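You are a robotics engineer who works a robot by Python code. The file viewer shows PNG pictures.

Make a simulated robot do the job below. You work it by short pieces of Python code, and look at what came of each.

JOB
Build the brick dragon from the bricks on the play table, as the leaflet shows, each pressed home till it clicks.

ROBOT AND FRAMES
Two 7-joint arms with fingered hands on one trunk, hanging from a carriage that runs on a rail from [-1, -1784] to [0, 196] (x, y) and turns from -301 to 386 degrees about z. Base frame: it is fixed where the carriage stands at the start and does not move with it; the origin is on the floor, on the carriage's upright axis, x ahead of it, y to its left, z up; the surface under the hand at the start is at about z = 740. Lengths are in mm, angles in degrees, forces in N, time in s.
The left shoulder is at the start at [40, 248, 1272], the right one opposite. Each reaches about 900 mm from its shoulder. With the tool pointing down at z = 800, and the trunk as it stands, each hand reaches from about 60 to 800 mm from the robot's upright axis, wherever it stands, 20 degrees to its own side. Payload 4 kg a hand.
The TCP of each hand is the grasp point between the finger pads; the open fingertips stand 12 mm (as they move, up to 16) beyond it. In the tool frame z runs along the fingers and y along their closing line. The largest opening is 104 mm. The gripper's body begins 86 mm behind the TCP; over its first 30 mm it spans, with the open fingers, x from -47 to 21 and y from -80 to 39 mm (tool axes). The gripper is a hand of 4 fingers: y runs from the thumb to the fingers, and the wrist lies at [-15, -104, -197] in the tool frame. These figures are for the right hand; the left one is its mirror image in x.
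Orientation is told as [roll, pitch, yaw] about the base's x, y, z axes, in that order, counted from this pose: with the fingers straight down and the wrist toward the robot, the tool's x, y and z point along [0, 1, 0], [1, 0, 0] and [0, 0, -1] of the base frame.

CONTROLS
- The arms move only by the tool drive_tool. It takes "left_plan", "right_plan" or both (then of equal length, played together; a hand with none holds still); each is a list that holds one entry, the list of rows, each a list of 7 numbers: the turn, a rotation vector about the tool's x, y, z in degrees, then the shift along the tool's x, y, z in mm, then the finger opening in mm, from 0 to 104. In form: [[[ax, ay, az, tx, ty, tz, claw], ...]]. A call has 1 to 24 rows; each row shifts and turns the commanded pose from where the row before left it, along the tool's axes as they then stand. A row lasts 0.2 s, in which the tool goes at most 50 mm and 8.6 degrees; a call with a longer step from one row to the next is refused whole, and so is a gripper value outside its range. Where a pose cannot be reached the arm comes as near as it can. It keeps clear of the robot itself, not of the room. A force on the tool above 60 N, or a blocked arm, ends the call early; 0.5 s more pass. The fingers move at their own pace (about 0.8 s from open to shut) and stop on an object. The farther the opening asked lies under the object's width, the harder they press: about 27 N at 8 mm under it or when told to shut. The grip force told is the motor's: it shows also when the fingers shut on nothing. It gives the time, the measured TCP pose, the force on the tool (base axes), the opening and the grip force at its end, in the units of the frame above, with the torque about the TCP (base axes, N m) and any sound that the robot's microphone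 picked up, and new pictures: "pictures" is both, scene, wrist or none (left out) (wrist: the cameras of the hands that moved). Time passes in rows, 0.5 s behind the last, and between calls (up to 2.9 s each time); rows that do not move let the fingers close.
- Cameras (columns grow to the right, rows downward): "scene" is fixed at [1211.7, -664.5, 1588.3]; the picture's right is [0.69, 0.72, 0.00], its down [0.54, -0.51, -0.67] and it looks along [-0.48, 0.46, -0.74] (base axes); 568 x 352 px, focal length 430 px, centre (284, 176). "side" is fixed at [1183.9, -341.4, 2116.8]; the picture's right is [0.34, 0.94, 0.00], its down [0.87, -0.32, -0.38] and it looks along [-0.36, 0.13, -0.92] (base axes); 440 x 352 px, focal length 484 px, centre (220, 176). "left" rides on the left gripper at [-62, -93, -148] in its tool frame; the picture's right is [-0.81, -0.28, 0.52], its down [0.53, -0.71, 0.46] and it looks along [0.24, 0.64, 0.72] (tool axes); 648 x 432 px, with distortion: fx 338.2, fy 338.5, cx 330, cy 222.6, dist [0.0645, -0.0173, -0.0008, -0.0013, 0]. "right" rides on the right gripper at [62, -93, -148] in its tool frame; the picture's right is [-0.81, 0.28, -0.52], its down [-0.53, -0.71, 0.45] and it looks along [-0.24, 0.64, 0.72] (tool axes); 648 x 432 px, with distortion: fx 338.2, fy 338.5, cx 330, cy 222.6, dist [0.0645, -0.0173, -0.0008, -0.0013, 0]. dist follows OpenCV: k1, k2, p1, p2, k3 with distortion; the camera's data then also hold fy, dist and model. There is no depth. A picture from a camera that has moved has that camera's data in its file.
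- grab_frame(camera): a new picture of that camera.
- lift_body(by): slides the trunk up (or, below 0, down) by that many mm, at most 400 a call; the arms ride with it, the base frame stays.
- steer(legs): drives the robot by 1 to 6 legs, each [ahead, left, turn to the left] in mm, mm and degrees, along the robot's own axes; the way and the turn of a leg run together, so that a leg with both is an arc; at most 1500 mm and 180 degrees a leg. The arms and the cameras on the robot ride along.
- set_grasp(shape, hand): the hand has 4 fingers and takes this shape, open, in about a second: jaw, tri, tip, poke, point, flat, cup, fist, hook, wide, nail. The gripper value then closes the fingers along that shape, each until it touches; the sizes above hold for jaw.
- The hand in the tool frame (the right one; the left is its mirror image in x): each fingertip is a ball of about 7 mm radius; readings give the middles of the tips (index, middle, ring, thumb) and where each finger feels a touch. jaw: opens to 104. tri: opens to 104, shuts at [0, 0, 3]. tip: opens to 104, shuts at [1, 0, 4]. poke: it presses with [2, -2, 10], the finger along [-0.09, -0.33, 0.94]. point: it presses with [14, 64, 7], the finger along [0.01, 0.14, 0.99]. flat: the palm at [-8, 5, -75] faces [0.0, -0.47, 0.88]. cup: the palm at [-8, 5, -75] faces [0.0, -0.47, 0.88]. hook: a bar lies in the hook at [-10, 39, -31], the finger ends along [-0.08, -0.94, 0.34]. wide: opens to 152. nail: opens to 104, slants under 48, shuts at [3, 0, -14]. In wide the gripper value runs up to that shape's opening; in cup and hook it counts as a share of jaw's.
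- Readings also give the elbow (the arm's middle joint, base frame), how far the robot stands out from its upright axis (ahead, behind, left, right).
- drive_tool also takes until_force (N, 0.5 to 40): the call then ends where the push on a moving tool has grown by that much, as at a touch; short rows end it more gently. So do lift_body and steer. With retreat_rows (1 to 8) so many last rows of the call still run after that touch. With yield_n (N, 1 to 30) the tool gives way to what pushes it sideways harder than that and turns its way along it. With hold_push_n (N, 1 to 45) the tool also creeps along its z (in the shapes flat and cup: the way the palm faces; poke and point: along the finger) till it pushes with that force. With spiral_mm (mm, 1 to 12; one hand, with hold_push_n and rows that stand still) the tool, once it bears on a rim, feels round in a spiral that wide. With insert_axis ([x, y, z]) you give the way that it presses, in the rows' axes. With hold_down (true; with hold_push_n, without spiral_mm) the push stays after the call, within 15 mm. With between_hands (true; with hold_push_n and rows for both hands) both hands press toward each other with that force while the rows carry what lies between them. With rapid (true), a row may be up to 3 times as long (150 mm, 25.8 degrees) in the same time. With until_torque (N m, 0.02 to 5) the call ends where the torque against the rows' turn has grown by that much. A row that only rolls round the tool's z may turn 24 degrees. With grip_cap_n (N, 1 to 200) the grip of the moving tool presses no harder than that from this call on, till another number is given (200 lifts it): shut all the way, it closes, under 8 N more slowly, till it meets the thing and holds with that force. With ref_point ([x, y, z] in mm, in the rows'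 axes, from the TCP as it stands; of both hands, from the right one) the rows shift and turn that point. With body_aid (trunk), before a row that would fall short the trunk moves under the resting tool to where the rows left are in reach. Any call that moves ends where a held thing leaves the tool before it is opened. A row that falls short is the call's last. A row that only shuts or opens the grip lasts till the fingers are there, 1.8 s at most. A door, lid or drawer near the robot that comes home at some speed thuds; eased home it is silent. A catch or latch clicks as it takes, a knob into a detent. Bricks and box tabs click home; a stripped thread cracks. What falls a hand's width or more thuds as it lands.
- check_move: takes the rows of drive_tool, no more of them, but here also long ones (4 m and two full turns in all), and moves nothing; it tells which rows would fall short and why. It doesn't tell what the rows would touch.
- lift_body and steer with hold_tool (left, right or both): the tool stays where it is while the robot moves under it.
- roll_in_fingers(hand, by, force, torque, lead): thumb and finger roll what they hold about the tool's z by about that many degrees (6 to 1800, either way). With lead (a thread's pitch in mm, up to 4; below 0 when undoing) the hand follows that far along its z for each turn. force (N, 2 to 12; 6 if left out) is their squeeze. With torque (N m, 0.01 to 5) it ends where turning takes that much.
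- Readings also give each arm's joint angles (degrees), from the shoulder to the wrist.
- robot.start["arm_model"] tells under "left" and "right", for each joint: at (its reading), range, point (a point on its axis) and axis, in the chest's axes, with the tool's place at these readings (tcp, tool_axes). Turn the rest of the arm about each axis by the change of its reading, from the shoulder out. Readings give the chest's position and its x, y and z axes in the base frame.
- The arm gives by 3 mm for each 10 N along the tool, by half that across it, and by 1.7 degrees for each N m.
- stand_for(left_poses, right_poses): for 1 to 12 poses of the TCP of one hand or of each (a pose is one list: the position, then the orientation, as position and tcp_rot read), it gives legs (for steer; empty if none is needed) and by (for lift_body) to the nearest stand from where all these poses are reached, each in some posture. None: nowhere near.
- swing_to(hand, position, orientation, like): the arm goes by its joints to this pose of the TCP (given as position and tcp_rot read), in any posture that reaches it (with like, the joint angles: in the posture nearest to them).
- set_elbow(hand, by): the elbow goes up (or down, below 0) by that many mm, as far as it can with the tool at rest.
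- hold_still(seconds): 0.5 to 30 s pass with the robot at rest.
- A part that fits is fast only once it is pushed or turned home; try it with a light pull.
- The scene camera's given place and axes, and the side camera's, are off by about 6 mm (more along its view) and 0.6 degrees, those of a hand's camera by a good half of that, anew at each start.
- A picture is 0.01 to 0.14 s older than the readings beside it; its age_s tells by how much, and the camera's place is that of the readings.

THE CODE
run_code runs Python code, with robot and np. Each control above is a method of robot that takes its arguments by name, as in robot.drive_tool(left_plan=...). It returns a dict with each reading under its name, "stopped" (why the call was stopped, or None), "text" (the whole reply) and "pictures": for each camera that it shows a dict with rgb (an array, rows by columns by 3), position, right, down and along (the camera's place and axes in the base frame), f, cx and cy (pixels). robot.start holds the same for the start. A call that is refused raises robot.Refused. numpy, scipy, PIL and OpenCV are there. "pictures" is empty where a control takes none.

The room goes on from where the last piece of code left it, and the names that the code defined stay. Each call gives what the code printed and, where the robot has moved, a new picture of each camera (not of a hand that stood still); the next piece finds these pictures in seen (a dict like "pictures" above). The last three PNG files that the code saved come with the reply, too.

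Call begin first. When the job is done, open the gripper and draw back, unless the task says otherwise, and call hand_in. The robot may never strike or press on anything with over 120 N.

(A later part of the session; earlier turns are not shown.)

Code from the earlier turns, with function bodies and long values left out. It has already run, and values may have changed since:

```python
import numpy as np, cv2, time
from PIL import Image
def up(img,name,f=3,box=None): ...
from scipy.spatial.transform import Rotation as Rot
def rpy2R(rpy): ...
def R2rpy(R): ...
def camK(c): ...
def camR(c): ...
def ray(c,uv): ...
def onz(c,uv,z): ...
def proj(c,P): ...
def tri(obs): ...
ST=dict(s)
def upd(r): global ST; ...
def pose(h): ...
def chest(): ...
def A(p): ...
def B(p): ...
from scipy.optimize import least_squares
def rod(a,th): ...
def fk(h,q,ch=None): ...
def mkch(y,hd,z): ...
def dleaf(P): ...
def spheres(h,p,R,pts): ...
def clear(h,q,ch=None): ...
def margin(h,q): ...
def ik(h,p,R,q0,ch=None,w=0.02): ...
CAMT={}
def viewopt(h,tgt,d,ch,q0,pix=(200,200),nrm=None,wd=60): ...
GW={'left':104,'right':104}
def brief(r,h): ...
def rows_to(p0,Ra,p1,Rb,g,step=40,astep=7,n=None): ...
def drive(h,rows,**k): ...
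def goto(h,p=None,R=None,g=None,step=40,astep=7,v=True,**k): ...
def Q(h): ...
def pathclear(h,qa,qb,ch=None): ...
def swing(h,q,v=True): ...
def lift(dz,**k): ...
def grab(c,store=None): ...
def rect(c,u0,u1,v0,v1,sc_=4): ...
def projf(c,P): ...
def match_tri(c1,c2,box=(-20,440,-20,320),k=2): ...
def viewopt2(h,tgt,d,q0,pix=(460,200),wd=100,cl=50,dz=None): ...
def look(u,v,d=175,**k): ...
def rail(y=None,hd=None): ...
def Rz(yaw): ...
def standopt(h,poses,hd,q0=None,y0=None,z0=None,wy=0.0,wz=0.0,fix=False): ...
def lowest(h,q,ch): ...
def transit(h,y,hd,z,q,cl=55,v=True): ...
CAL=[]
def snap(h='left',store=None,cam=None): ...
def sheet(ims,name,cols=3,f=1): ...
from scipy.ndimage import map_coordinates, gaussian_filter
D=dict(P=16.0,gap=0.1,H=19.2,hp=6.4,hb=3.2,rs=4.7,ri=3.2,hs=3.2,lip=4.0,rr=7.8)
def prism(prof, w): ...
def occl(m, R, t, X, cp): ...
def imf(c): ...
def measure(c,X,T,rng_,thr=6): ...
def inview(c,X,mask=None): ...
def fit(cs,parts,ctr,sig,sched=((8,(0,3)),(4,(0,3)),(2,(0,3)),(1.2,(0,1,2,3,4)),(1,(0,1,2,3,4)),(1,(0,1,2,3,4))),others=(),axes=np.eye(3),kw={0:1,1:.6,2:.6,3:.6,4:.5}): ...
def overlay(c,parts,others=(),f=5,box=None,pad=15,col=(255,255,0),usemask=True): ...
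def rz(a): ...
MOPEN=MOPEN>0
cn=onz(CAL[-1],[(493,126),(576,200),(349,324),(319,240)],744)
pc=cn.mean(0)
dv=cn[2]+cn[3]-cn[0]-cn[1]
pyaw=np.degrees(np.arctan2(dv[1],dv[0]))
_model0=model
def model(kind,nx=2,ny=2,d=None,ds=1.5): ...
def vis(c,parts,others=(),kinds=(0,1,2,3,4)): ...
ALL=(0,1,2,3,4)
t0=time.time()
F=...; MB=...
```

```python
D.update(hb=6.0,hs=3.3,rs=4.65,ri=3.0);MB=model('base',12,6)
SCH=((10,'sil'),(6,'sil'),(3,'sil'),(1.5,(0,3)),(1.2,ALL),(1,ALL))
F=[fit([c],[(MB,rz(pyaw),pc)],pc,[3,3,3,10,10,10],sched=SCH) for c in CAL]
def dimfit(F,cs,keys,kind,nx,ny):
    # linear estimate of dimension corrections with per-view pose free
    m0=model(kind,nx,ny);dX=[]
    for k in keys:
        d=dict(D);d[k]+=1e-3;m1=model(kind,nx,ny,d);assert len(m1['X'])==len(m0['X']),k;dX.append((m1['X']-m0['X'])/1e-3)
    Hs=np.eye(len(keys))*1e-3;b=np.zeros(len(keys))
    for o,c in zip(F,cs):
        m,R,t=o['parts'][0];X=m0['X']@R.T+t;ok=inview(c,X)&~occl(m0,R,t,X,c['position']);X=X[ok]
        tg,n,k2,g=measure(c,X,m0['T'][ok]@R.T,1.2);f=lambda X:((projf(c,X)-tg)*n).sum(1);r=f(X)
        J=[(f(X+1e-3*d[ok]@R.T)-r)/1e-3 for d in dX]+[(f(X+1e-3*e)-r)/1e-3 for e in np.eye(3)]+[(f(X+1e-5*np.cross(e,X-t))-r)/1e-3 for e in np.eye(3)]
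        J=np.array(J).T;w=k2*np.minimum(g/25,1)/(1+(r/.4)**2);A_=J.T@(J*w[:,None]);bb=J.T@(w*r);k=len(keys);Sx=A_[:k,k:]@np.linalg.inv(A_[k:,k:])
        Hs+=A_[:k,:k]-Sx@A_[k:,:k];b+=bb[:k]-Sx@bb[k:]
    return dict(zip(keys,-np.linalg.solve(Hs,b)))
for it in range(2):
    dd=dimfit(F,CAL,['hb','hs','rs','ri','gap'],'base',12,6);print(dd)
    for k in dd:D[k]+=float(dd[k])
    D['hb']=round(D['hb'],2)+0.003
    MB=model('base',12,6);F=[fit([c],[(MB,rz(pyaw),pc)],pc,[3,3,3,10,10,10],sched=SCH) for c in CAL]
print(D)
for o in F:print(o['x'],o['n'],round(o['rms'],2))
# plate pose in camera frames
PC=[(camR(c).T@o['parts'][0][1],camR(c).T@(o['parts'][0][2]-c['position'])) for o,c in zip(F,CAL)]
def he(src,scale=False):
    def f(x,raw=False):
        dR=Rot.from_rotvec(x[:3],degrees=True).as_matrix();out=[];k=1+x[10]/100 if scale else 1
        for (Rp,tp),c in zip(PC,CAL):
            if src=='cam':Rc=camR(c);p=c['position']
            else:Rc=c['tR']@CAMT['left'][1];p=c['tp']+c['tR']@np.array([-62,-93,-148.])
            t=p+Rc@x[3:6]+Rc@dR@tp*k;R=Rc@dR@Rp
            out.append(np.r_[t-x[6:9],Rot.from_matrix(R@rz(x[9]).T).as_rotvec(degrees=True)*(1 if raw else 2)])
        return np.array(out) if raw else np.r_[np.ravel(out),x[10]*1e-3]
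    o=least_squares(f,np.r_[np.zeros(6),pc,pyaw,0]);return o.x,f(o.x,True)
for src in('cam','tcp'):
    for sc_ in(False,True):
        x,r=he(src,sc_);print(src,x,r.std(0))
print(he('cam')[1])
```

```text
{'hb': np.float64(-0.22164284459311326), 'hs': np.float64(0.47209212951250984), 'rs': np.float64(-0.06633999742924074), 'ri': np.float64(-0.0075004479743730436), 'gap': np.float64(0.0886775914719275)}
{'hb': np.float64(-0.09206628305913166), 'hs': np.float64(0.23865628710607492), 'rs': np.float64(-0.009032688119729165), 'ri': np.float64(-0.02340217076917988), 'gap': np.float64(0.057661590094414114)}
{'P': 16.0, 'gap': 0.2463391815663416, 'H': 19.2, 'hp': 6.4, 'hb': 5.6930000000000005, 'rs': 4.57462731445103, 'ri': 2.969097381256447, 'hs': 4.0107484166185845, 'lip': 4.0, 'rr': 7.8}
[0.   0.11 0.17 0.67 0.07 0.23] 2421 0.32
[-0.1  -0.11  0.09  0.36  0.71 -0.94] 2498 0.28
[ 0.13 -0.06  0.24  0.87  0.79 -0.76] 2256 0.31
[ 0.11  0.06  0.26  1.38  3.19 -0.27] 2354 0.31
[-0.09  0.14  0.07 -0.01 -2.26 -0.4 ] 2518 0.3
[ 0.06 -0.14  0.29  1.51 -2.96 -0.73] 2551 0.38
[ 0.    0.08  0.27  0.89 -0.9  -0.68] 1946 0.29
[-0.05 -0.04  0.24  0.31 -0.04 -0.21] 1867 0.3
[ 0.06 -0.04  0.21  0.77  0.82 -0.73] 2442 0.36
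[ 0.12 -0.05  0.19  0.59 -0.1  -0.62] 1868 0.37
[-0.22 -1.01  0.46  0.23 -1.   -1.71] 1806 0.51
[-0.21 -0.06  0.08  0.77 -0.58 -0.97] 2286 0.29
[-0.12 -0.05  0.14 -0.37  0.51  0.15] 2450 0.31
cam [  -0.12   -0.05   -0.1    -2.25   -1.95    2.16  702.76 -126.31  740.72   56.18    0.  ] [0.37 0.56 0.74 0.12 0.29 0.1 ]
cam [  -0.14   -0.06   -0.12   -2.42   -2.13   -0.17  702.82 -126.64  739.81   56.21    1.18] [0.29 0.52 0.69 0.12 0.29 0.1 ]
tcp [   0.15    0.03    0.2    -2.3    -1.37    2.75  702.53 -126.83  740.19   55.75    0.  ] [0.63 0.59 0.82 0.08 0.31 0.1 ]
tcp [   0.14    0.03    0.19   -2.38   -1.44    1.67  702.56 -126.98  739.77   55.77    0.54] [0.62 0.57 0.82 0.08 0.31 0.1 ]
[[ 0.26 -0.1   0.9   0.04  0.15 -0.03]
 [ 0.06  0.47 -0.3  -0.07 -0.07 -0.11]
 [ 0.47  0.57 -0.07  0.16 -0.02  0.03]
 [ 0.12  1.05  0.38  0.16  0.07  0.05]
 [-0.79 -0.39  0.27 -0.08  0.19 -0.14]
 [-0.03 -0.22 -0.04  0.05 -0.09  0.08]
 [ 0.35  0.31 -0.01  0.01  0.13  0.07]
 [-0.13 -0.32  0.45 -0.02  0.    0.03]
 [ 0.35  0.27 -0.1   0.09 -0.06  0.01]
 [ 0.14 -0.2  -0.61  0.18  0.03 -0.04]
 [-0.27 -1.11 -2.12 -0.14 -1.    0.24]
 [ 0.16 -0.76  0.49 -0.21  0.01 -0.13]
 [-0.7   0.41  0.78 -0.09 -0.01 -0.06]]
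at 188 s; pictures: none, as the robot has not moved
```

```python
D.update(hb=5.7,hs=4.0,rs=4.6,ri=3.0,gap=0.15);MB=model('base',12,6)
CALall=list(CAL);CAL=[c for i,c in enumerate(CALall) if i!=10]
F=[fit([c],[(MB,rz(pyaw),pc)],pc,[3,3,3,10,10,10],sched=SCH) for c in CAL]
PC=[(camR(c).T@o['parts'][0][1],camR(c).T@(o['parts'][0][2]-c['position'])) for o,c in zip(F,CAL)]
for src in('cam','tcp'):
    for sc_ in(False,True):
        x,r=he(src,sc_);print(src,x,r.std(0))
xc,rc=he('cam');xt,rt=he('tcp');print('corr',[np.corrcoef(rc[:,i],rt[:,i])[0,1].round(2) for i in range(6)])
# mean given mount (tool frame) from all pictures
gm=np.mean([c['tR'].T@(c['position']-c['tp']) for c in CALall],0);gR=Rot.from_matrix([c['tR'].T@camR(c) for c in CALall]).mean().as_matrix();print(gm,gR)
GIV={'left':(np.array([-62,-93,-148.]),gR)}
dRc=Rot.from_rotvec(xc[:3],degrees=True).as_matrix()
MOUNT={'left':(GIV['left'][0]+gR@xc[3:6],gR@dRc)};print(MOUNT)
def snap(h='left',store=None,mask=None):
    g=robot.grab_frame(camera=h);c=dict(g['pictures'][h]);tp,tR=pose(h)
    R1=camR(c)@GIV[h][1].T;R1=Rot.from_matrix(R1).as_matrix();p1=c['position']-R1@GIV[h][0]
    R=Rot.from_matrix([R1,tR]).mean().as_matrix();p=0.6*p1+0.4*tp
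    c['raw']=(p1,R1,tp,tR);settool(c,h,p,R);c['q']=Q(h);c['tips']=np.array(ST[h+'_fingertips']);c['w']=ST[h+'_gripper_width'];c['mask']=mask;c['h']=h
    if store is not None:store.append(c)
    return c
def settool(c,h,p,R):
    c['tp']=p;c['tR']=R;c['position']=p+R@MOUNT[h][0];Rc=R@MOUNT[h][1];c['right'],c['down'],c['along']=Rc.T
PL=dict(t=xc[6:9].copy(),yaw=xc[9])
def visp(c,sched=((4,'sil'),(2,'sil'),(1.5,(0,3)),(1.2,ALL),(1,ALL))):
    o=fit([c],[(MB,rz(PL['yaw']),PL['t'])],PL['t'],[.3,.3,.3,3,3,3],sched=sched);Ri=o['dR'].T
    return Ri@(c['tp']-o['dt']),Ri@c['tR'],o
goto('left',(690,-60,815),(0,0,-34))
prev=None
for st in[(0,0,0),(0,0,0),(0,0,0),(1,0,0),(0,1,0),(0,0,1),(-0.4,0,0),(0,-0.4,0),(0,0,25),(0,0,-25),(3,-2,0)]:
    drive('left',[[0,0,0,*map(float,st),104.],[0,0,0,0,0,0,104.]]);c=snap('left',mask=MOPEN);p,R,o=visp(c)
    if prev is not None:print(st,'vis',R.T@(p-prev[0]),'read',R.T@(c['tp']-prev[1]),R2rpy(R),'vis-read',p-c['tp'],round(o['rms'],2))
    prev=(p,c['tp'])
```

```text
cam [  -0.02   -0.06   -0.08   -2.73   -2.28    1.62  703.15 -126.5   741.7    56.11    0.  ] [0.37 0.41 0.49 0.11 0.09 0.07]
cam [  -0.04   -0.08   -0.11   -2.77   -2.37    0.24  703.16 -126.68  741.11   56.15    0.7 ] [0.34 0.4  0.45 0.11 0.09 0.07]
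tcp [   0.13   -0.11    0.04   -1.72   -1.41    2.81  702.88 -127.05  740.04   55.95    0.  ] [0.61 0.62 0.78 0.09 0.1  0.1 ]
tcp [   0.12   -0.11    0.03   -1.73   -1.45    2.3   702.88 -127.11  739.82   55.96    0.26] [0.61 0.61 0.78 0.09 0.1  0.09]
corr [np.float64(-0.45), np.float64(-0.08), np.float64(0.42), np.float64(0.55), np.float64(0.79), np.float64(0.47)]
[ -61.93  -92.85 -147.89] [[-0.81  0.53  0.24]
 [-0.27 -0.71  0.64]
 [ 0.52  0.45  0.72]]
{'left': (array([ -60.6 ,  -89.58, -149.28]), array([[-0.81,  0.53,  0.25],
       [-0.27, -0.71,  0.64],
       [ 0.52,  0.46,  0.72]]))}
[191.0] left p=[688.9, -61.3, 812.1] rot=[-0.2, 0.2, -34.1] F=[-0.1, 0.6, 0.2] M=[-0.04, -0.01, 0.01] w=91.6 gf=0.0 stop=None left joints allow a turn about the tool's z of=[30.0, -60.0]
(0, 0, 0) vis [ 0.03 -0.05  0.01] read [ 0.09 -0.06  0.  ] [ -0.18   0.17 -34.12] vis-read [ 0.27 -0.39 -0.42] 0.3
(0, 0, 0) vis [-0.02  0.02 -0.04] read [-0.09  0.05  0.  ] [ -0.18   0.17 -34.12] vis-read [ 0.28 -0.32 -0.38] 0.3
(1, 0, 0) vis [0.83 0.14 0.  ] read [0.34 1.21 0.43] [ -0.19   0.16 -34.12] vis-read [-0.34  0.69  0.06] 0.31
(0, 1, 0) vis [0.13 0.96 0.22] read [ 0.01 -0.05  0.06] [ -0.19   0.16 -34.13] vis-read [ 0.57  0.22 -0.11] 0.31
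(0, 0, 1) vis [0.4  0.05 1.1 ] read [ 1.05 -0.71  1.69] [ -0.18   0.19 -34.11] vis-read [ 0.84 -0.74  0.49] 0.31
(-0.4, 0, 0) vis [-0.4   1.33 -0.34] read [-1.11  2.42 -2.18] [ -0.18   0.13 -34.1 ] vis-read [ 0.33  0.45 -1.35] 0.31
(0, -0.4, 0) vis [ 0.05 -0.28  0.21] read [ 0.02 -0.26  0.24] [ -0.18   0.17 -34.12] vis-read [ 0.33  0.5  -1.32] 0.31
(0, 0, 25) vis [ 0.59 -1.82 24.02] read [ 1.59 -1.41 25.11] [ -0.22   0.22 -34.16] vis-read [-0.57 -0.1  -0.22] 0.29
(0, 0, -25) vis [ -0.43  -0.2  -25.04] read [ -0.37  -1.7  -25.46] [ -0.18   0.14 -34.11] vis-read [ 0.64 -0.99 -0.65] 0.3
(3, -2, 0) vis [ 3.64 -0.5   0.06] read [ 3.43  0.69 -0.17] [ -0.22   0.18 -34.12] vis-read [-0.24 -0.16 -0.88] 0.3
at 199 s; pictures: scene, left, side
```

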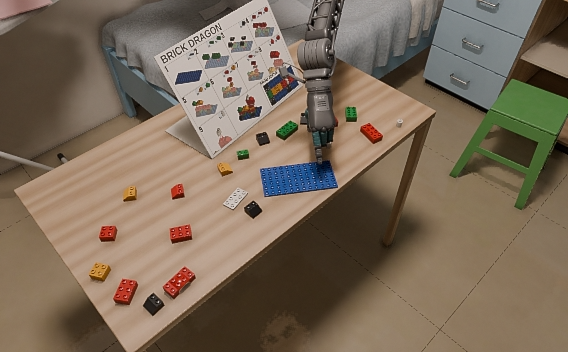

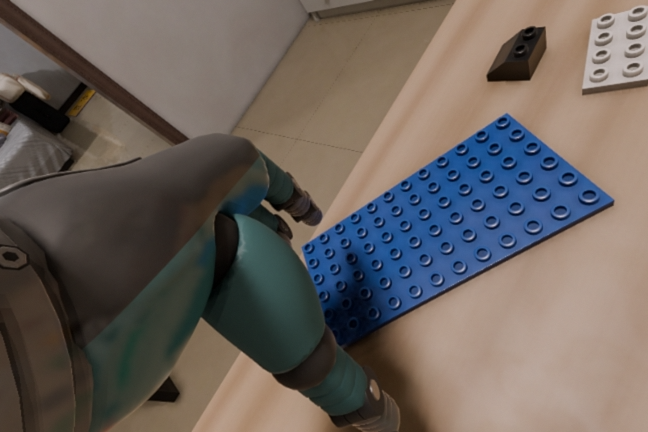

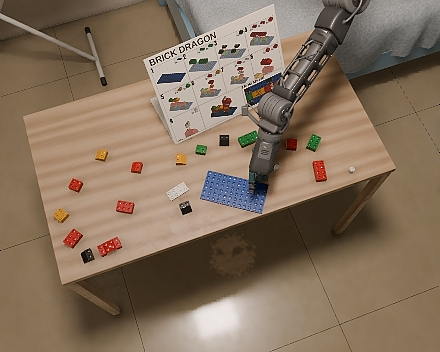

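```python
SURV=[]
def visit(p,yaw,hd=-50,h='left',**k):
    _,y0,h0=ST['robot x, y, heading']
    y,z,qs,c=standopt(h,[(np.array(p,float),Rz(yaw) if np.ndim(yaw)==0 else rpy2R(yaw))],hd,**k);assert c<300,(c,y,z,qs)
    transit(h,y,h0 if abs(h0-hd)<4 else hd,z,qs[0])
goto('left',(680,-60,900))
visit((700,290,900),-20);snap('left',SURV,MOPEN)
visit((640,190,900),-50);snap('left',SURV,MOPEN)
visit((620,30,900),-60);snap('left',SURV,MOPEN)
visit((650,-140,900),-50);snap('left',SURV,MOPEN)
visit((560,-350,930),-50);snap('left',SURV,MOPEN)
visit((700,-440,900),-40);snap('left',SURV,MOPEN)
sheet([c['rgb'][:,200:] for c in SURV],'a.png',3)
```

```text
[201.7] left p=[679.5, -61.2, 897.7] rot=[0.0, 0.1, -34.0] F=[-0.3, 0.9, -0.1] M=[-0.01, 0.02, -0.02] w=91.6 gf=0.0 stop=None left joints allow a turn about the tool's z of=[90.0, -90.0]
[207.6] left p=[704.2, 263.4, 897.4] rot=[0.1, 0.0, -22.1] F=[-0.7, 0.0, -0.2] M=[-0.03, -0.02, 0.0] w=91.6 gf=0.1 stop=None left joints allow a turn about the tool's z of=[90.0, -90.0] left_mean force=[-0.19, -0.33, 0.08] right_mean force=[0.16, 0.09, 0.11]
  q [-16.9  41.2   0.9  70.7  26.  -25.4  31.3] want [-17.  41.   0.  71.  26. -25.  32.] chest [0.1, 189.1, 1531.6] [270. 172.]
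[210.7] left p=[640.1, 165.0, 896.9] rot=[0.0, 0.1, -52.2] F=[-0.3, -0.3, -0.2] M=[-0.01, 0.0, 0.02] w=91.6 gf=0.1 stop=None left joints allow a turn about the tool's z of=[90.0, -90.0] left_mean force=[-0.19, -0.33, 0.08] right_mean force=[0.16, 0.09, 0.11]
  q [-12.1  34.4  -0.8  71.9  52.3 -27.  -21.3] want [-12.  34.  -0.  72.  52. -27. -21.] chest [0.3, 188.5, 1546.1] [211. 173.]
[213.9] left p=[613.7, 5.6, 898.8] rot=[0.0, 0.2, -62.3] F=[0.6, 0.7, 0.2] M=[0.0, 0.02, 0.0] w=91.6 gf=0.1 stop=None left joints allow a turn about the tool's z of=[90.0, -90.0] left_mean force=[-0.19, -0.33, 0.08] right_mean force=[0.16, 0.09, 0.11]
  q [  5.   30.5 -14.7  71.9  39.8 -35.5 -11.6] want [  5.  30. -14.  72.  40. -36. -11.] chest [-0.3, 189.0, 1510.7] [179. 175.]
rail [-2.0, 159.0, -52.2] None
[219.1] left p=[637.5, -165.7, 900.9] rot=[0.0, 0.0, -52.1] F=[-0.1, 0.4, -0.7] M=[0.01, -0.02, 0.01] w=91.6 gf=0.1 stop=None left joints allow a turn about the tool's z of=[90.0, -90.0] left_mean force=[-0.19, -0.33, 0.08] right_mean force=[0.16, 0.09, 0.11]
  q [ 26.7  26.4 -25.4  71.5  23.7 -52.5  16.4] want [ 27.  27. -26.  72.  24. -52.  17.] chest [-0.3, 159.5, 1386.2] [144. 175.]
rail [0.9, -64.1, -52.2] None
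[225.9] left p=[549.7, -376.6, 930.7] rot=[0.2, 0.2, -52.1] F=[0.6, 0.3, -0.6] M=[-0.01, -0.03, 0.0] w=91.6 gf=0.1 stop=None left joints allow a turn about the tool's z of=[90.0, -90.0] left_mean force=[-0.19, -0.33, 0.08] right_mean force=[0.16, 0.09, 0.11]
  q [ 17.8  23.  -31.6  72.8  11.8 -45.   29.1] want [ 18.  24. -33.  72.  12. -44.  30.] chest [0.4, -64.1, 1505.6] [120. 205.]
rail [1.8, -171.3, -52.1] None
[231.9] left p=[686.8, -469.2, 901.1] rot=[0.3, 0.0, -42.4] F=[0.3, 0.3, -0.3] M=[-0.03, -0.05, 0.01] w=91.6 gf=0.1 stop=None left joints allow a turn about the tool's z of=[90.0, -90.0] left_mean force=[-0.19, -0.33, 0.08] right_mean force=[0.16, 0.09, 0.11]
  q [ 27.9  29.1 -22.4  71.1  21.2 -55.6  23.2] want [ 28.  30. -23.  71.  22. -55.  24.] chest [-0.6, -171.0, 1363.5] [102. 175.]
at 232 s; pictures: scene, right, left, side, a.png
```

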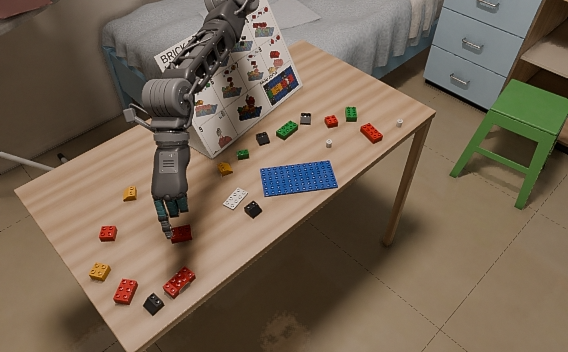

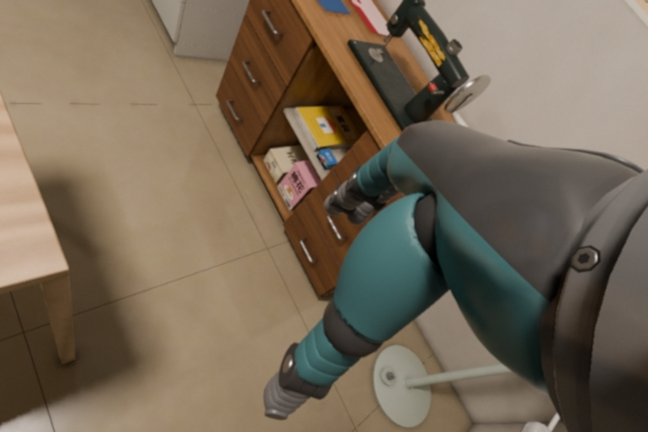

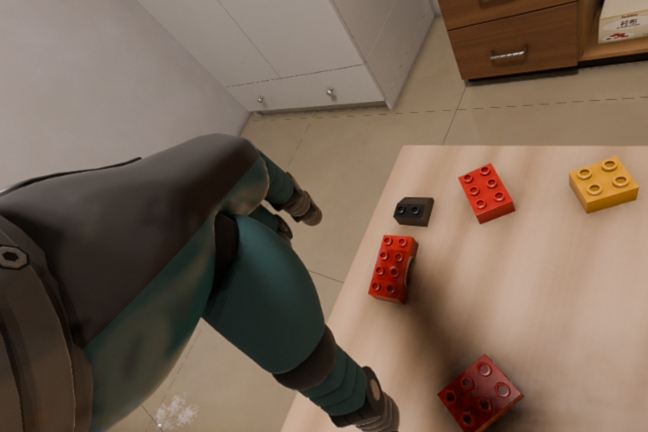

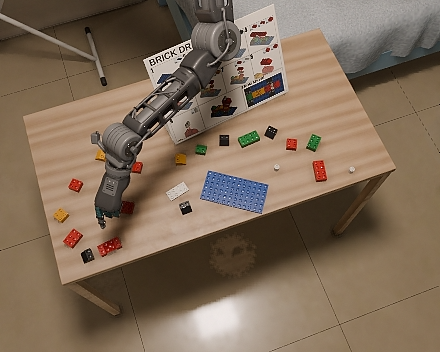

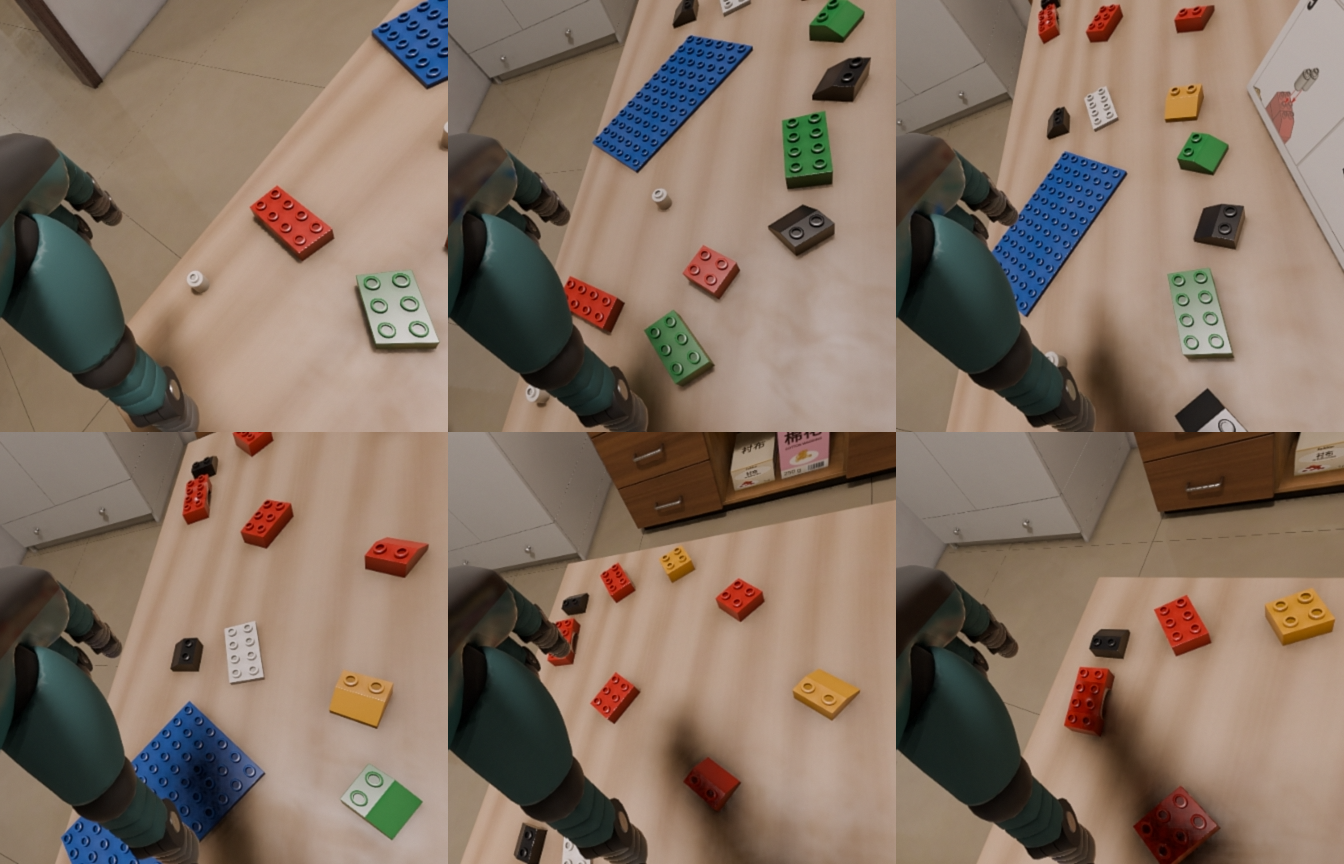

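```python
KIND=dict(g24=('brick',4,2),g23=('brick',3,2),k1=('slope',2,2),k2=('slope',2,2),k3=('slope',2,2),k4=('slope',2,2),r22a=('brick',2,2),r22b=('brick',2,2),arch=('arch',4,2),r23a=('brick',3,2),r23b=('brick',3,2),gs=('slope',2,2),ys1=('slope',2,2),ys2=('slope',2,2),y22=('brick',2,2),w=('plate',4,2),r24=('brick',4,2),rs=('slope',2,2),w1=('round',1,1),w2=('round',1,1))
def remodel():
    global MOD,MB
    MOD={k:model(*v,ds=1.0) for k,v in KIND.items()};MB=model('base',12,6)
remodel()
PIX=dict(w2=[(0,198,281)],r24=[(0,292,221)],g23=[(0,397,309),(1,679,347)],w1=[(1,660,198)],r22b=[(1,711,271)],k4=[(1,801,229)],g24=[(1,807,149),(2,1200,313)],k3=[(2,1220,226),(1,842,79)],gs=[(2,1203,153),(3,381,801)],ys2=[(3,361,699),(2,1184,102)],w=[(3,244,652),(2,1101,107)],k2=[(3,187,654),(2,1058,122)],rs=[(3,396,557),(4,712,783)],r23b=[(4,615,697),(3,267,523)],ys1=[(4,826,694)],r22a=[(4,740,599)],y22=[(5,1300,616),(4,677,563)],r23a=[(5,1182,624),(4,617,581)],k1=[(5,1110,643),(4,575,603)],arch=[(5,1089,701)])
ZT=741.0
def escore(cs,parts,others=(),kinds=ALL):
    out=[]
    for c in cs:
        X,T,K=vis(c,parts,others,kinds);uv=projf(c,X);tv=projf(c,X+.2*T)-uv;tv/=np.linalg.norm(tv,axis=1,keepdims=True);n=np.c_[-tv[:,1],tv[:,0]]*0.6
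        a=(uv+n).astype(np.float32)[None];b=(uv-n).astype(np.float32)[None]
        out.append(np.sqrt(np.linalg.norm(cv2.remap(imf(c),a[...,0],a[...,1],cv2.INTER_LINEAR)-cv2.remap(imf(c),b[...,0],b[...,1],cv2.INTER_LINEAR),axis=2)[0]))
    return np.concatenate(out).mean()
def yawof(R): return np.degrees(np.arctan2(R[1,0],R[0,0]))
def wrap(a): return (a+180)%360-180
BS=((6,'sil'),(4,'sil'),(2.5,'sil'),(1.5,(0,3)),(1.2,ALL),(1,ALL))
BR={};t0=time.time()
for k,L in PIX.items():
    m=MOD[k];cs=[SURV[i] for i,_,_ in L];p=np.mean([onz(SURV[i],(x-(i%3)*448+200,y-(i//3)*432),ZT+m['h']*.55) for i,x,y in L],0);p[2]=ZT
    per={'slope':360,'round':1}.get(m['kind'],90 if m['nx']==2 else 180);cand=[]
    for a in np.arange(0,per,15):
        o=fit(cs,[(m,rz(a),p)],p,[.01,.01,15,5,5,.01],sched=BS[:3]);cand.append((escore(cs,o['parts'],kinds=(0,1,2,3)),o['parts']))
    cand.sort(key=lambda z:-z[0]);best=None
    for _,pp in cand[:4]:
        o=fit(cs,pp,pp[0][2],[.01,.01,15 if per>1 else .01,5,5,.01],sched=BS[2:]);e=escore(cs,o['parts'])
        if best is None or e>best[0]:best=(e,o)
    _,R,t=best[1]['parts'][0];BR[k]=dict(t=t,yaw=yawof(R));print(k,t,round(yawof(R),1),round(best[0],2),round(best[1]['rms'],2))
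print(time.time()-t0)
def tile(im,n=300):
    f=n/max(im.shape[:2]);im=cv2.resize(im,None,fx=f,fy=f,interpolation=cv2.INTER_AREA);o=np.zeros((n,n,3),np.uint8);o[:min(n,im.shape[0]),:min(n,im.shape[1])]=im[:n,:n];return o
def bpart(k): return (MOD[k],rz(BR[k]['yaw']),BR[k]['t'])
sheet([tile(overlay(SURV[L[0][0]],[bpart(k)],f=5,pad=6,col=(0,255,255)),340) for k,L in PIX.items()],'a.png',5)
```

```text
w2 [760.6  237.27 741.  ] 6.1 5.54 0.28
r24 [730.87 143.79 741.  ] -13.4 6.37 0.35
g23 [635.4  165.68 741.  ] 134.8 6.28 0.4
w1 [676.99  22.99 741.  ] -9.3 6.15 0.36
r22b [617.78  97.63 741.  ] -26.2 6.47 0.35
k4 [556.49  51.77 741.  ] -48.9 6.83 0.47
g24 [555.25 -22.58 741.  ] 96.0 5.68 0.5
k3 [533.9  -98.32 741.  ] -19.6 5.31 0.51
gs [ 535.43 -176.23  741.  ] 150.9 6.16 0.64
ys2 [ 548.11 -247.79  741.  ] 73.3 5.2 0.54
w [ 645.8  -289.21  741.  ] 104.9 5.68 0.53
k2 [ 706.48 -282.66  741.  ] 2.4 6.16 0.58
rs [ 528.36 -384.25  741.  ] -117.7 4.09 0.58
r23b [ 643.54 -451.51  741.  ] 60.7 6.2 0.59
ys1 [ 450.8 -477.   741. ] -122.3 5.59 0.45
r22a [ 525.31 -574.89  741.  ] 49.7 6.42 0.38
y22 [ 601.87 -638.87  741.  ] 32.5 4.97 0.4
r23a [ 683.23 -621.13  741.  ] 126.9 5.4 0.47
k1 [ 747.57 -595.05  741.  ] -83.5 5.42 0.57
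arch [ 742.62 -526.11  741.  ] 98.4 5.28 0.44
21.913700342178345
at 232 s; pictures: a.png
```

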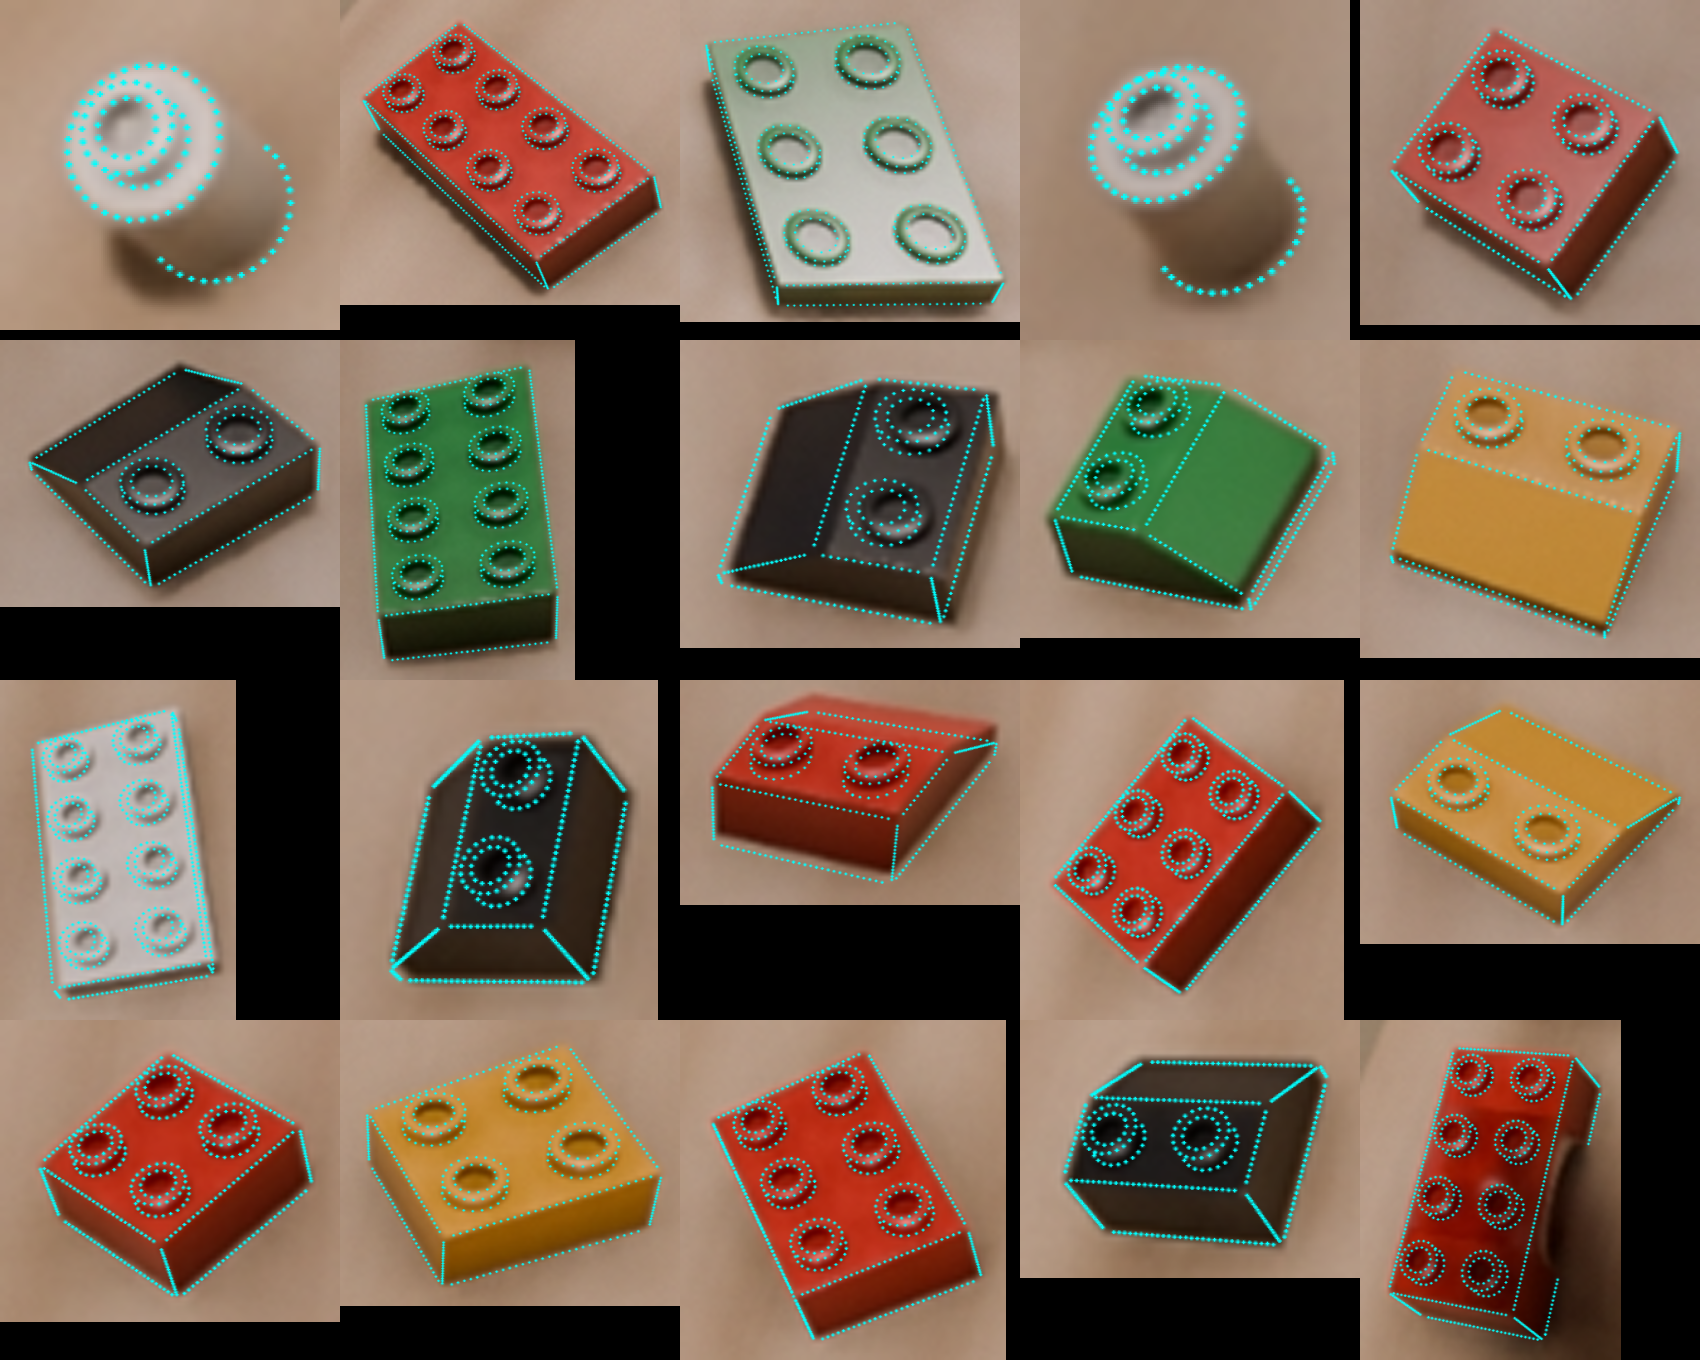

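```python
from scipy.sparse import lil_matrix
VW=[]
for c in CALall:
    c=dict(c);R1=Rot.from_matrix(camR(c)@GIV['left'][1].T).as_matrix();p1=c['position']-R1@GIV['left'][0]
    c['raw']=(p1,R1,c['tp'],c['tR']);settool(c,'left',0.6*p1+0.4*c['tp'],Rot.from_matrix([R1,c['tR']]).mean().as_matrix());VW.append(c)
VW+=SURV
BR['base']=dict(t=np.array([*PL['t'][:2],ZT]),yaw=PL['yaw']);KIND['base']=('base',12,6);remodel();MOD['base']=MB
def collect(VW):
    OB=[]
    for vi,c in enumerate(VW):
        for k in BR:
            pt=bpart(k);m=pt[0]
            if ((pt[2]-c['position'])@c['along'])<80 or np.linalg.norm(pt[2]-c['position'])>480:continue
            X,_,_=vis(c,[pt]);X0,_,_=vis({**c,'mask':None,'cx':c['cx']},[pt])
            uv=projf(c,pt[2])[0]
            if len(X)<100 or not(15<uv[0]<633 and 15<uv[1]<417) or (k!='base' and len(X)<0.8*len(X0)):continue
            try:o=fit([c],[pt],pt[2],[.3,.3,4 if m['kind']!='round' else .01,4,4,4],sched=((5,'sil'),(3,'sil'),(2,'sil'),(1.5,(0,3)),(1.2,ALL),(1,ALL)))
            except Exception as e:continue
            if o['rms']>0.43:continue
            _,R,t=o['parts'][0];X=m['X']@R.T+t;ok=inview(c,X)&~occl(m,R,t,X,c['position']);idx=np.where(ok)[0]
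            tg,n,k2,g=measure(c,X[idx],m['T'][idx]@R.T,1.2);w=np.minimum(g/25,1)*np.where(m['K'][idx]==0,1,.6)
            sel=np.where(k2)[0];sel=sel[::max(1,len(sel)//500)]
            OB.append((vi,k,idx[sel],tg[sel],n[sel],np.sqrt(w[sel])))
    return OB
t0=time.time();OB=collect(VW);print(len(OB),time.time()-t0,{k:sum(o[1]==k for o in OB) for k in BR})
def bundle(VW,OB,keys,h='left',sp=0.45,sr=0.08):
    names=list(BR);nv=len(VW);nk=len(keys);dX={}
    for k in names:
        ds=1.5 if k=='base' else 1.0;dX[k]=[]
        for kk in keys:
            d=dict(D);d[kk]+=1e-4;m1=model(*KIND[k],d=d,ds=ds);dX[k].append((m1['X']-MOD[k]['X'])/1e-4 if len(m1['X'])==len(MOD[k]['X']) else 0*MOD[k]['X'])
        dX[k]=np.array(dX[k])
    i_b=7+nk;i_v=i_b+3*len(names);N=i_v+6*nv
    def one(x,ob):
        vi,k,idx,tg,n,w=ob;c=VW[vi];j=i_b+3*names.index(k);v=x[i_v+6*vi:i_v+6*vi+6]
        R=Rot.from_rotvec(v[:3],degrees=True).as_matrix()@c['tR'];p=c['tp']+v[3:]
        Rc=R@MOUNT[h][1]@Rot.from_rotvec(x[:3],degrees=True).as_matrix();cc={**c,'position':p+R@(MOUNT[h][0]+x[3:6]),'right':Rc[:,0],'down':Rc[:,1],'along':Rc[:,2]}
        X=(MOD[k]['X'][idx]+np.tensordot(x[7:i_b],dX[k][:,idx],1))@rz(BR[k]['yaw']+x[j+2]).T+[BR[k]['t'][0]+x[j],BR[k]['t'][1]+x[j+1],ZT+x[6]]
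        return ((projf(cc,X)-tg)*n).sum(1)
    x=np.zeros(N);sig=np.r_[[1]*3,[5]*3,5,[1]*nk,[10]*(3*len(names)),np.tile([sr]*3+[sp]*3,nv)]
    for it,s0 in enumerate((3,2,1,.5,.4,.4)):
        Hs=np.diag(1/sig**2);b=x/sig**2;rr=[]
        for ob in OB:
            j=i_b+3*names.index(ob[1]);ii=np.r_[0:i_b,j:j+3,i_v+6*ob[0]:i_v+6*ob[0]+6];r=one(x,ob);J=[]
            for i in ii:
                x2=x.copy();x2[i]+=1e-3;J.append((one(x2,ob)-r)/1e-3)
            J=np.array(J).T;w=ob[5]**2/(1+(r/s0)**2)/1.5**2;Hs[np.ix_(ii,ii)]+=J.T@(J*w[:,None]);b[ii]+=J.T@(w*r);rr.append(np.sqrt(np.mean(np.minimum(r*r,1))))
        x=x-np.linalg.solve(Hs,b)
    sd=np.sqrt(np.diag(np.linalg.inv(Hs)))
    print('mount',x[:6],sd[:6],'ZT',ZT+x[6],sd[6],{k:(round(D[k]+v,2),round(e,2)) for k,v,e in zip(keys,x[7:i_b],sd[7:i_b])},'rms',np.mean(rr),np.max(rr))
    print(x[i_v:].reshape(-1,6));return x,names,i_b
keys=['P','H','hp','hb','hs','lip','gap','rs','ri','rr']
xb,names,i_b=bundle(VW,OB,keys);print(time.time()-t0)
```

```text
42 8.051366090774536 {'w2': 1, 'r24': 1, 'g23': 1, 'w1': 1, 'r22b': 2, 'k4': 0, 'g24': 1, 'k3': 2, 'gs': 0, 'ys2': 2, 'w': 8, 'k2': 0, 'rs': 2, 'r23b': 2, 'ys1': 1, 'r22a': 1, 'y22': 2, 'r23a': 1, 'k1': 0, 'arch': 1, 'base': 13}
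mount [0.18 0.2  0.41 0.66 0.42 0.75] [0.06 0.07 0.06 0.44 0.42 0.78] ZT 741.0452697525492 0.7402665359734079 {'P': (np.float64(16.0), np.float64(0.02)), 'H': (np.float64(18.39), np.float64(0.15)), 'hp': (np.float64(5.94), np.float64(0.14)), 'hb': (np.float64(5.67), np.float64(0.18)), 'hs': (np.float64(4.14), np.float64(0.06)), 'lip': (np.float64(5.09), np.float64(0.42)), 'gap': (np.float64(0.24), np.float64(0.03)), 'rs': (np.float64(4.58), np.float64(0.02)), 'ri': (np.float64(2.89), np.float64(0.03)), 'rr': (np.float64(7.83), np.float64(0.17))} rms 0.37139758361031305 0.6732761188339048
[[ 0.03 -0.02  0.01  0.17  0.08 -0.15]
 [-0.01 -0.    0.08  0.46 -0.11  0.08]
 [-0.    0.02  0.02 -0.09 -0.13 -0.02]
 [-0.02 -0.   -0.04 -0.12 -0.19  0.04]
 [ 0.   -0.02  0.03  0.33  0.09  0.  ]
 [ 0.01  0.01 -0.09 -0.06 -0.24  0.34]
 [-0.01 -0.   -0.03 -0.41 -0.03  0.13]
 [ 0.05 -0.01 -0.04 -0.14  0.19 -0.15]
 [ 0.02 -0.01 -0.04  0.15  0.29  0.05]
 [-0.02  0.    0.03  0.06  0.44  0.22]
 [ 0.01  0.03  0.12  0.22  0.58  0.56]
 [ 0.02  0.02 -0.01 -0.26  0.09 -0.46]
 [ 0.04 -0.02  0.03  0.4  -0.38 -0.3 ]
 [-0.    0.    0.    0.    0.    0.06]
 [-0.02  0.03 -0.01 -0.48 -0.16  0.  ]
 [-0.01 -0.02 -0.06  0.3  -0.35  0.05]
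 [-0.02 -0.02  0.01  0.08  0.05 -0.3 ]
 [-0.03  0.08 -0.03 -0.94 -0.37 -0.14]
 [ 0.02 -0.03  0.02  0.37  0.17 -0.01]]
13.105921983718872
at 232 s; pictures: none, as the robot has not moved
```

```python
def apply_bundle(x,names,i_b,keys,h='left',dims=True):
    global ZT
    MOUNT[h]=(MOUNT[h][0]+x[3:6],MOUNT[h][1]@Rot.from_rotvec(x[:3],degrees=True).as_matrix());ZT+=x[6]
    if dims:
        for k,v in zip(keys,x[7:i_b]):D[k]+=float(v)
    for j,k in enumerate(names):
        BR[k]['t']=np.array([BR[k]['t'][0]+x[i_b+3*j],BR[k]['t'][1]+x[i_b+3*j+1],ZT]);BR[k]['yaw']+=x[i_b+3*j+2]
    for c in VW:
        if c.get('h','left')==h:settool(c,h,c['tp'],c['tR'])
    remodel();MOD['base']=MB
apply_bundle(xb,names,i_b,keys)
GAM=2.2
def measure(c,X,T,rng_,thr=6):
    uv=projf(c,X);tv=projf(c,X+0.2*T)-uv;tv/=np.linalg.norm(tv,axis=1,keepdims=True)+1e-9;n=np.c_[-tv[:,1],tv[:,0]]
    st=0.25;ss=np.arange(-rng_-1,rng_+1.01,st);pp=(uv[:,None,:]+ss[None,:,None]*n[:,None,:]).astype(np.float32)
    key='lin%.1f'%GAM
    if key not in c:c[key]=gaussian_filter(((c['rgb'].astype(np.float32)+8)/263)**GAM,(0.5,0.5,0))
    v=np.maximum(cv2.remap(c[key],pp[...,0],pp[...,1],cv2.INTER_CUBIC,borderMode=cv2.BORDER_REPLICATE),1e-4)
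    mu=v.mean(1,keepdims=True);k=263/GAM*mu**(1/GAM-1)
    g=np.linalg.norm((v[:,4:]-v[:,:-4])*k,axis=2);ss=ss[2:-2]
    pk=(g[:,1:-1]>=g[:,:-2])&(g[:,1:-1]>g[:,2:]);sc_=np.where(pk,g[:,1:-1]*np.exp(-0.5*(ss[1:-1]/(rng_*0.8))**2),0)
    j=sc_.argmax(1)+1;i=np.arange(len(X));a,b,cc=g[i,j-1],g[i,j],g[i,j+1]
    off=ss[j]+st*np.clip(0.5*(a-cc)/(a-2*b+cc-1e-9),-1,1);ok=(sc_.max(1)>0)&(b>thr)
    return uv+off[:,None]*n,n,ok,b
import io,contextlib
for GAM in(1.0,2.2):
    OB=collect(VW);print(GAM,len(OB),{k:sum(o[1]==k for o in OB) for k in BR})
    f=io.StringIO()
    with contextlib.redirect_stdout(f): xb,names,i_b=bundle(VW,OB,keys)
    print(f.getvalue().split('\n')[0].replace('np.float64',''))
```

```text
1.0 58 {'w2': 1, 'r24': 1, 'g23': 1, 'w1': 1, 'r22b': 1, 'k4': 1, 'g24': 1, 'k3': 2, 'gs': 1, 'ys2': 2, 'w': 8, 'k2': 12, 'rs': 2, 'r23b': 3, 'ys1': 1, 'r22a': 1, 'y22': 2, 'r23a': 1, 'k1': 1, 'arch': 1, 'base': 14}
mount [ 0.04  0.02 -0.04  0.09 -0.21 -0.15] [0.05 0.06 0.05 0.41 0.4  0.74] ZT 741.3490561896026 0.7261563849210908 {'P': ((16.01), (0.02)), 'H': ((18.47), (0.1)), 'hp': ((6.0), (0.13)), 'hb': ((5.57), (0.17)), 'hs': ((4.14), (0.06)), 'lip': ((6.21), (0.14)), 'gap': ((0.27), (0.02)), 'rs': ((4.6), (0.02)), 'ri': ((2.89), (0.03)), 'rr': ((7.82), (0.18))} rms 0.3508535927834253 0.4864323941601661
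2.2 54 {'w2': 1, 'r24': 1, 'g23': 1, 'w1': 1, 'r22b': 1, 'k4': 1, 'g24': 1, 'k3': 2, 'gs': 1, 'ys2': 1, 'w': 7, 'k2': 12, 'rs': 2, 'r23b': 2, 'ys1': 1, 'r22a': 1, 'y22': 2, 'r23a': 1, 'k1': 1, 'arch': 1, 'base': 13}
mount [ 0.01  0.   -0.08  0.09 -0.25 -0.29] [0.06 0.07 0.06 0.42 0.41 0.78] ZT 741.1893653495342 0.7579666316553152 {'P': ((16.01), (0.02)), 'H': ((18.97), (0.1)), 'hp': ((6.11), (0.15)), 'hb': ((5.99), (0.17)), 'hs': ((4.17), (0.06)), 'lip': ((6.86), (0.15)), 'gap': ((0.23), (0.02)), 'rs': ((4.67), (0.02)), 'ri': ((2.98), (0.03)), 'rr': ((7.74), (0.18))} rms 0.35079780668194166 0.7353595987386531
at 232 s; pictures: none, as the robot has not moved
```

```python
GAM=2.2;D.update(P=16.0,H=19.2,hp=6.4,hb=6.4,lip=6.4,gap=0.2,hs=4.1,rs=4.68,ri=3.0,rr=7.78);ZT=740.8
for k in BR:BR[k]['t'][2]=ZT
remodel();MOD['base']=MB
for it in range(2):
    OB=collect(VW);f=io.StringIO()
    with contextlib.redirect_stdout(f): xb,names,i_b=bundle(VW,OB,['rs'])
    print(len(OB),f.getvalue().split('\n')[0].replace('np.float64',''));apply_bundle(xb,names,i_b,['rs'],dims=False)
print(MOUNT,{k:(v['t'].round(1).tolist(),round(v['yaw'],1)) for k,v in BR.items()})
def grip(h,g,n=1,**k):
    return drive(h,[[0,0,0,0,0,0,float(g)]]*n,**k)
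goto('left',(600,-420,880))
FING={}
for sh in('tri','tip','nail'):
    upd(robot.set_grasp(shape=sh,hand='left'))
    for g in(104,70,50,40,32,16,0):
        r=grip('left',g,2);c=snap('left');FING[sh,g]=c;print(sh,g,r['left_gripper_width'],r['left_fingertips'])
upd(robot.set_grasp(shape='tri',hand='left'));GW['left']=104
sheet([FING[sh,g]['rgb'][130:,180:460] for sh in('tri','tip','nail') for g in(70,50,32,16)],'a.png',4,1.5)
```

```text
58 mount [ 0.01  0.06 -0.04  0.15 -0.   -0.35] [0.05 0.06 0.05 0.4  0.39 0.72] ZT 740.7507127138168 0.7061031810523828 {'rs': ((4.72), (0.02))} rms 0.3545888381801479 0.7358970341582707
57 mount [-0.01  0.01  0.    0.03  0.02 -0.02] [0.05 0.06 0.05 0.4  0.39 0.72] ZT 740.7351865172006 0.7061884737779633 {'rs': ((4.71), (0.02))} rms 0.3524025927104868 0.737229034263001
{'left': (array([ -59.76,  -89.14, -148.89]), array([[-0.81,  0.54,  0.24],
       [-0.28, -0.71,  0.65],
       [ 0.52,  0.45,  0.73]]))} {'w2': ([760.7, 236.6, 740.7], np.float64(6.1)), 'r24': ([730.2, 143.4, 740.7], np.float64(-13.8)), 'g23': ([635.4, 165.3, 740.7], np.float64(134.3)), 'w1': ([675.6, 22.4, 740.7], np.float64(-9.3)), 'r22b': ([617.1, 97.4, 740.7], np.float64(-26.5)), 'k4': ([555.5, 52.2, 740.7], np.float64(-49.0)), 'g24': ([553.6, -22.3, 740.7], np.float64(95.6)), 'k3': ([531.5, -97.2, 740.7], np.float64(-20.0)), 'gs': ([535.7, -175.9, 740.7], np.float64(150.9)), 'ys2': ([547.8, -247.5, 740.7], np.float64(72.9)), 'w': ([643.3, -289.9, 740.7], np.float64(104.5)), 'k2': ([704.1, -283.3, 740.7], np.float64(2.2)), 'rs': ([526.9, -385.0, 740.7], np.float64(-118.2)), 'r23b': ([641.2, -452.4, 740.7], np.float64(60.6)), 'ys1': ([449.0, -476.8, 740.7], np.float64(-123.3)), 'r22a': ([522.5, -575.3, 740.7], np.float64(49.3)), 'y22': ([601.3, -637.8, 740.7], np.float64(32.2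)), 'r23a': ([682.7, -620.7, 740.7], np.float64(126.6)), 'k1': ([746.9, -594.8, 740.7], np.float64(-83.6)), 'arch': ([742.9, -526.4, 740.7], np.float64(97.8)), 'base': ([703.1, -126.9, 740.7], np.float64(55.6))}
[235.0] left p=[598.6, -419.1, 877.5] rot=[0.3, -0.3, -42.4] F=[-0.4, -0.2, -1.0] M=[-0.02, -0.02, -0.02] w=91.6 gf=0.1 stop=None left joints allow a turn about the tool's z of=[130.0, -140.0]
tri 104 95.7 [[-9.2, 58.1, 2.7], [9.1, 59.4, 4.4], [25.3, -6.7, -56.0], [-0.2, -58.4, 0.7]]
tri 70 70.4 [[-8.9, 42.0, 3.9], [8.5, 41.7, 4.5], [25.3, -6.7, -56.0], [-0.7, -42.5, 3.3]]
tri 50 48.7 [[-8.7, 31.9, 4.0], [9.0, 31.0, 3.8], [25.1, -7.5, -54.6], [0.0, -32.5, 3.4]]
tri 40 38.1 [[-8.7, 26.3, 3.8], [8.9, 27.1, 3.5], [24.9, -6.7, -56.3], [-0.7, -26.7, 2.4]]
tri 32 31.9 [[-8.5, 22.9, 3.2], [9.2, 22.8, 3.7], [24.8, -7.0, -54.2], [-0.1, -22.9, 3.8]]
tri 16 15.2 [[-8.2, 14.3, 4.0], [8.8, 14.2, 2.8], [24.3, -6.8, -55.8], [-0.6, -12.6, 1.8]]
tri 0 0.0 [[-9.9, 1.6, 3.9], [9.2, 4.2, 2.1], [25.5, -7.0, -57.4], [0.5, -0.2, 1.6]]
tip 104 98.5 [[0.3, 58.5, 2.1], [9.8, -4.2, -47.6], [25.2, -6.9, -56.6], [-0.3, -58.2, 2.2]]
tip 70 68.1 [[-0.8, 42.0, 3.8], [9.8, -4.2, -47.6], [25.2, -6.9, -56.6], [-0.3, -42.8, 2.5]]
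tip 50 49.2 [[-0.2, 32.2, 4.0], [9.8, -4.2, -47.6], [24.6, -6.3, -55.1], [0.2, -32.0, 2.7]]
tip 40 38.2 [[-0.2, 26.7, 3.8], [9.8, -4.2, -47.6], [24.7, -6.8, -55.6], [-0.3, -27.0, 3.2]]
tip 32 30.7 [[-0.4, 22.5, 3.9], [9.8, -4.2, -47.6], [25.3, -7.0, -56.0], [0.1, -23.7, 2.6]]
tip 16 15.4 [[-0.7, 14.4, 4.4], [9.8, -4.2, -47.6], [25.6, -6.6, -55.6], [-0.5, -15.3, 1.8]]
tip 0 0.3 [[-2.5, 1.0, 4.1], [8.9, -4.4, -51.2], [24.8, -7.7, -58.9], [1.7, -7.9, 2.8]]
nail 104 104.1 [[0.3, 57.6, 2.2], [9.3, -4.1, -46.7], [25.2, -6.9, -55.0], [0.3, -59.2, 2.2]]
nail 70 70.8 [[-0.3, 42.3, 2.9], [9.3, -4.1, -46.7], [25.2, -6.9, -55.0], [0.1, -43.2, 1.9]]
nail 50 39.2 [[-1.0, 26.0, -13.0], [8.8, -4.4, -49.8], [25.0, -6.6, -58.6], [-1.2, -27.0, -13.8]]
nail 40 40.4 [[-0.4, 27.8, -14.5], [8.9, -3.8, -47.0], [25.7, -7.6, -54.8], [-0.9, -27.2, -15.5]]
nail 32 32.0 [[-2.4, 23.5, -14.7], [8.9, -3.8, -47.0], [25.7, -7.6, -54.8], [-2.2, -22.9, -14.0]]
nail 16 15.8 [[-3.5, 15.2, -13.8], [8.9, -3.8, -47.0], [25.7, -7.6, -54.8], [-2.4, -16.3, -15.1]]
nail 0 0.1 [[-3.8, 3.5, -13.0], [8.9, -3.8, -47.0], [25.7, -7.6, -54.8], [-2.2, -7.9, -14.9]]
at 263 s; pictures: scene, left, side, a.png
```

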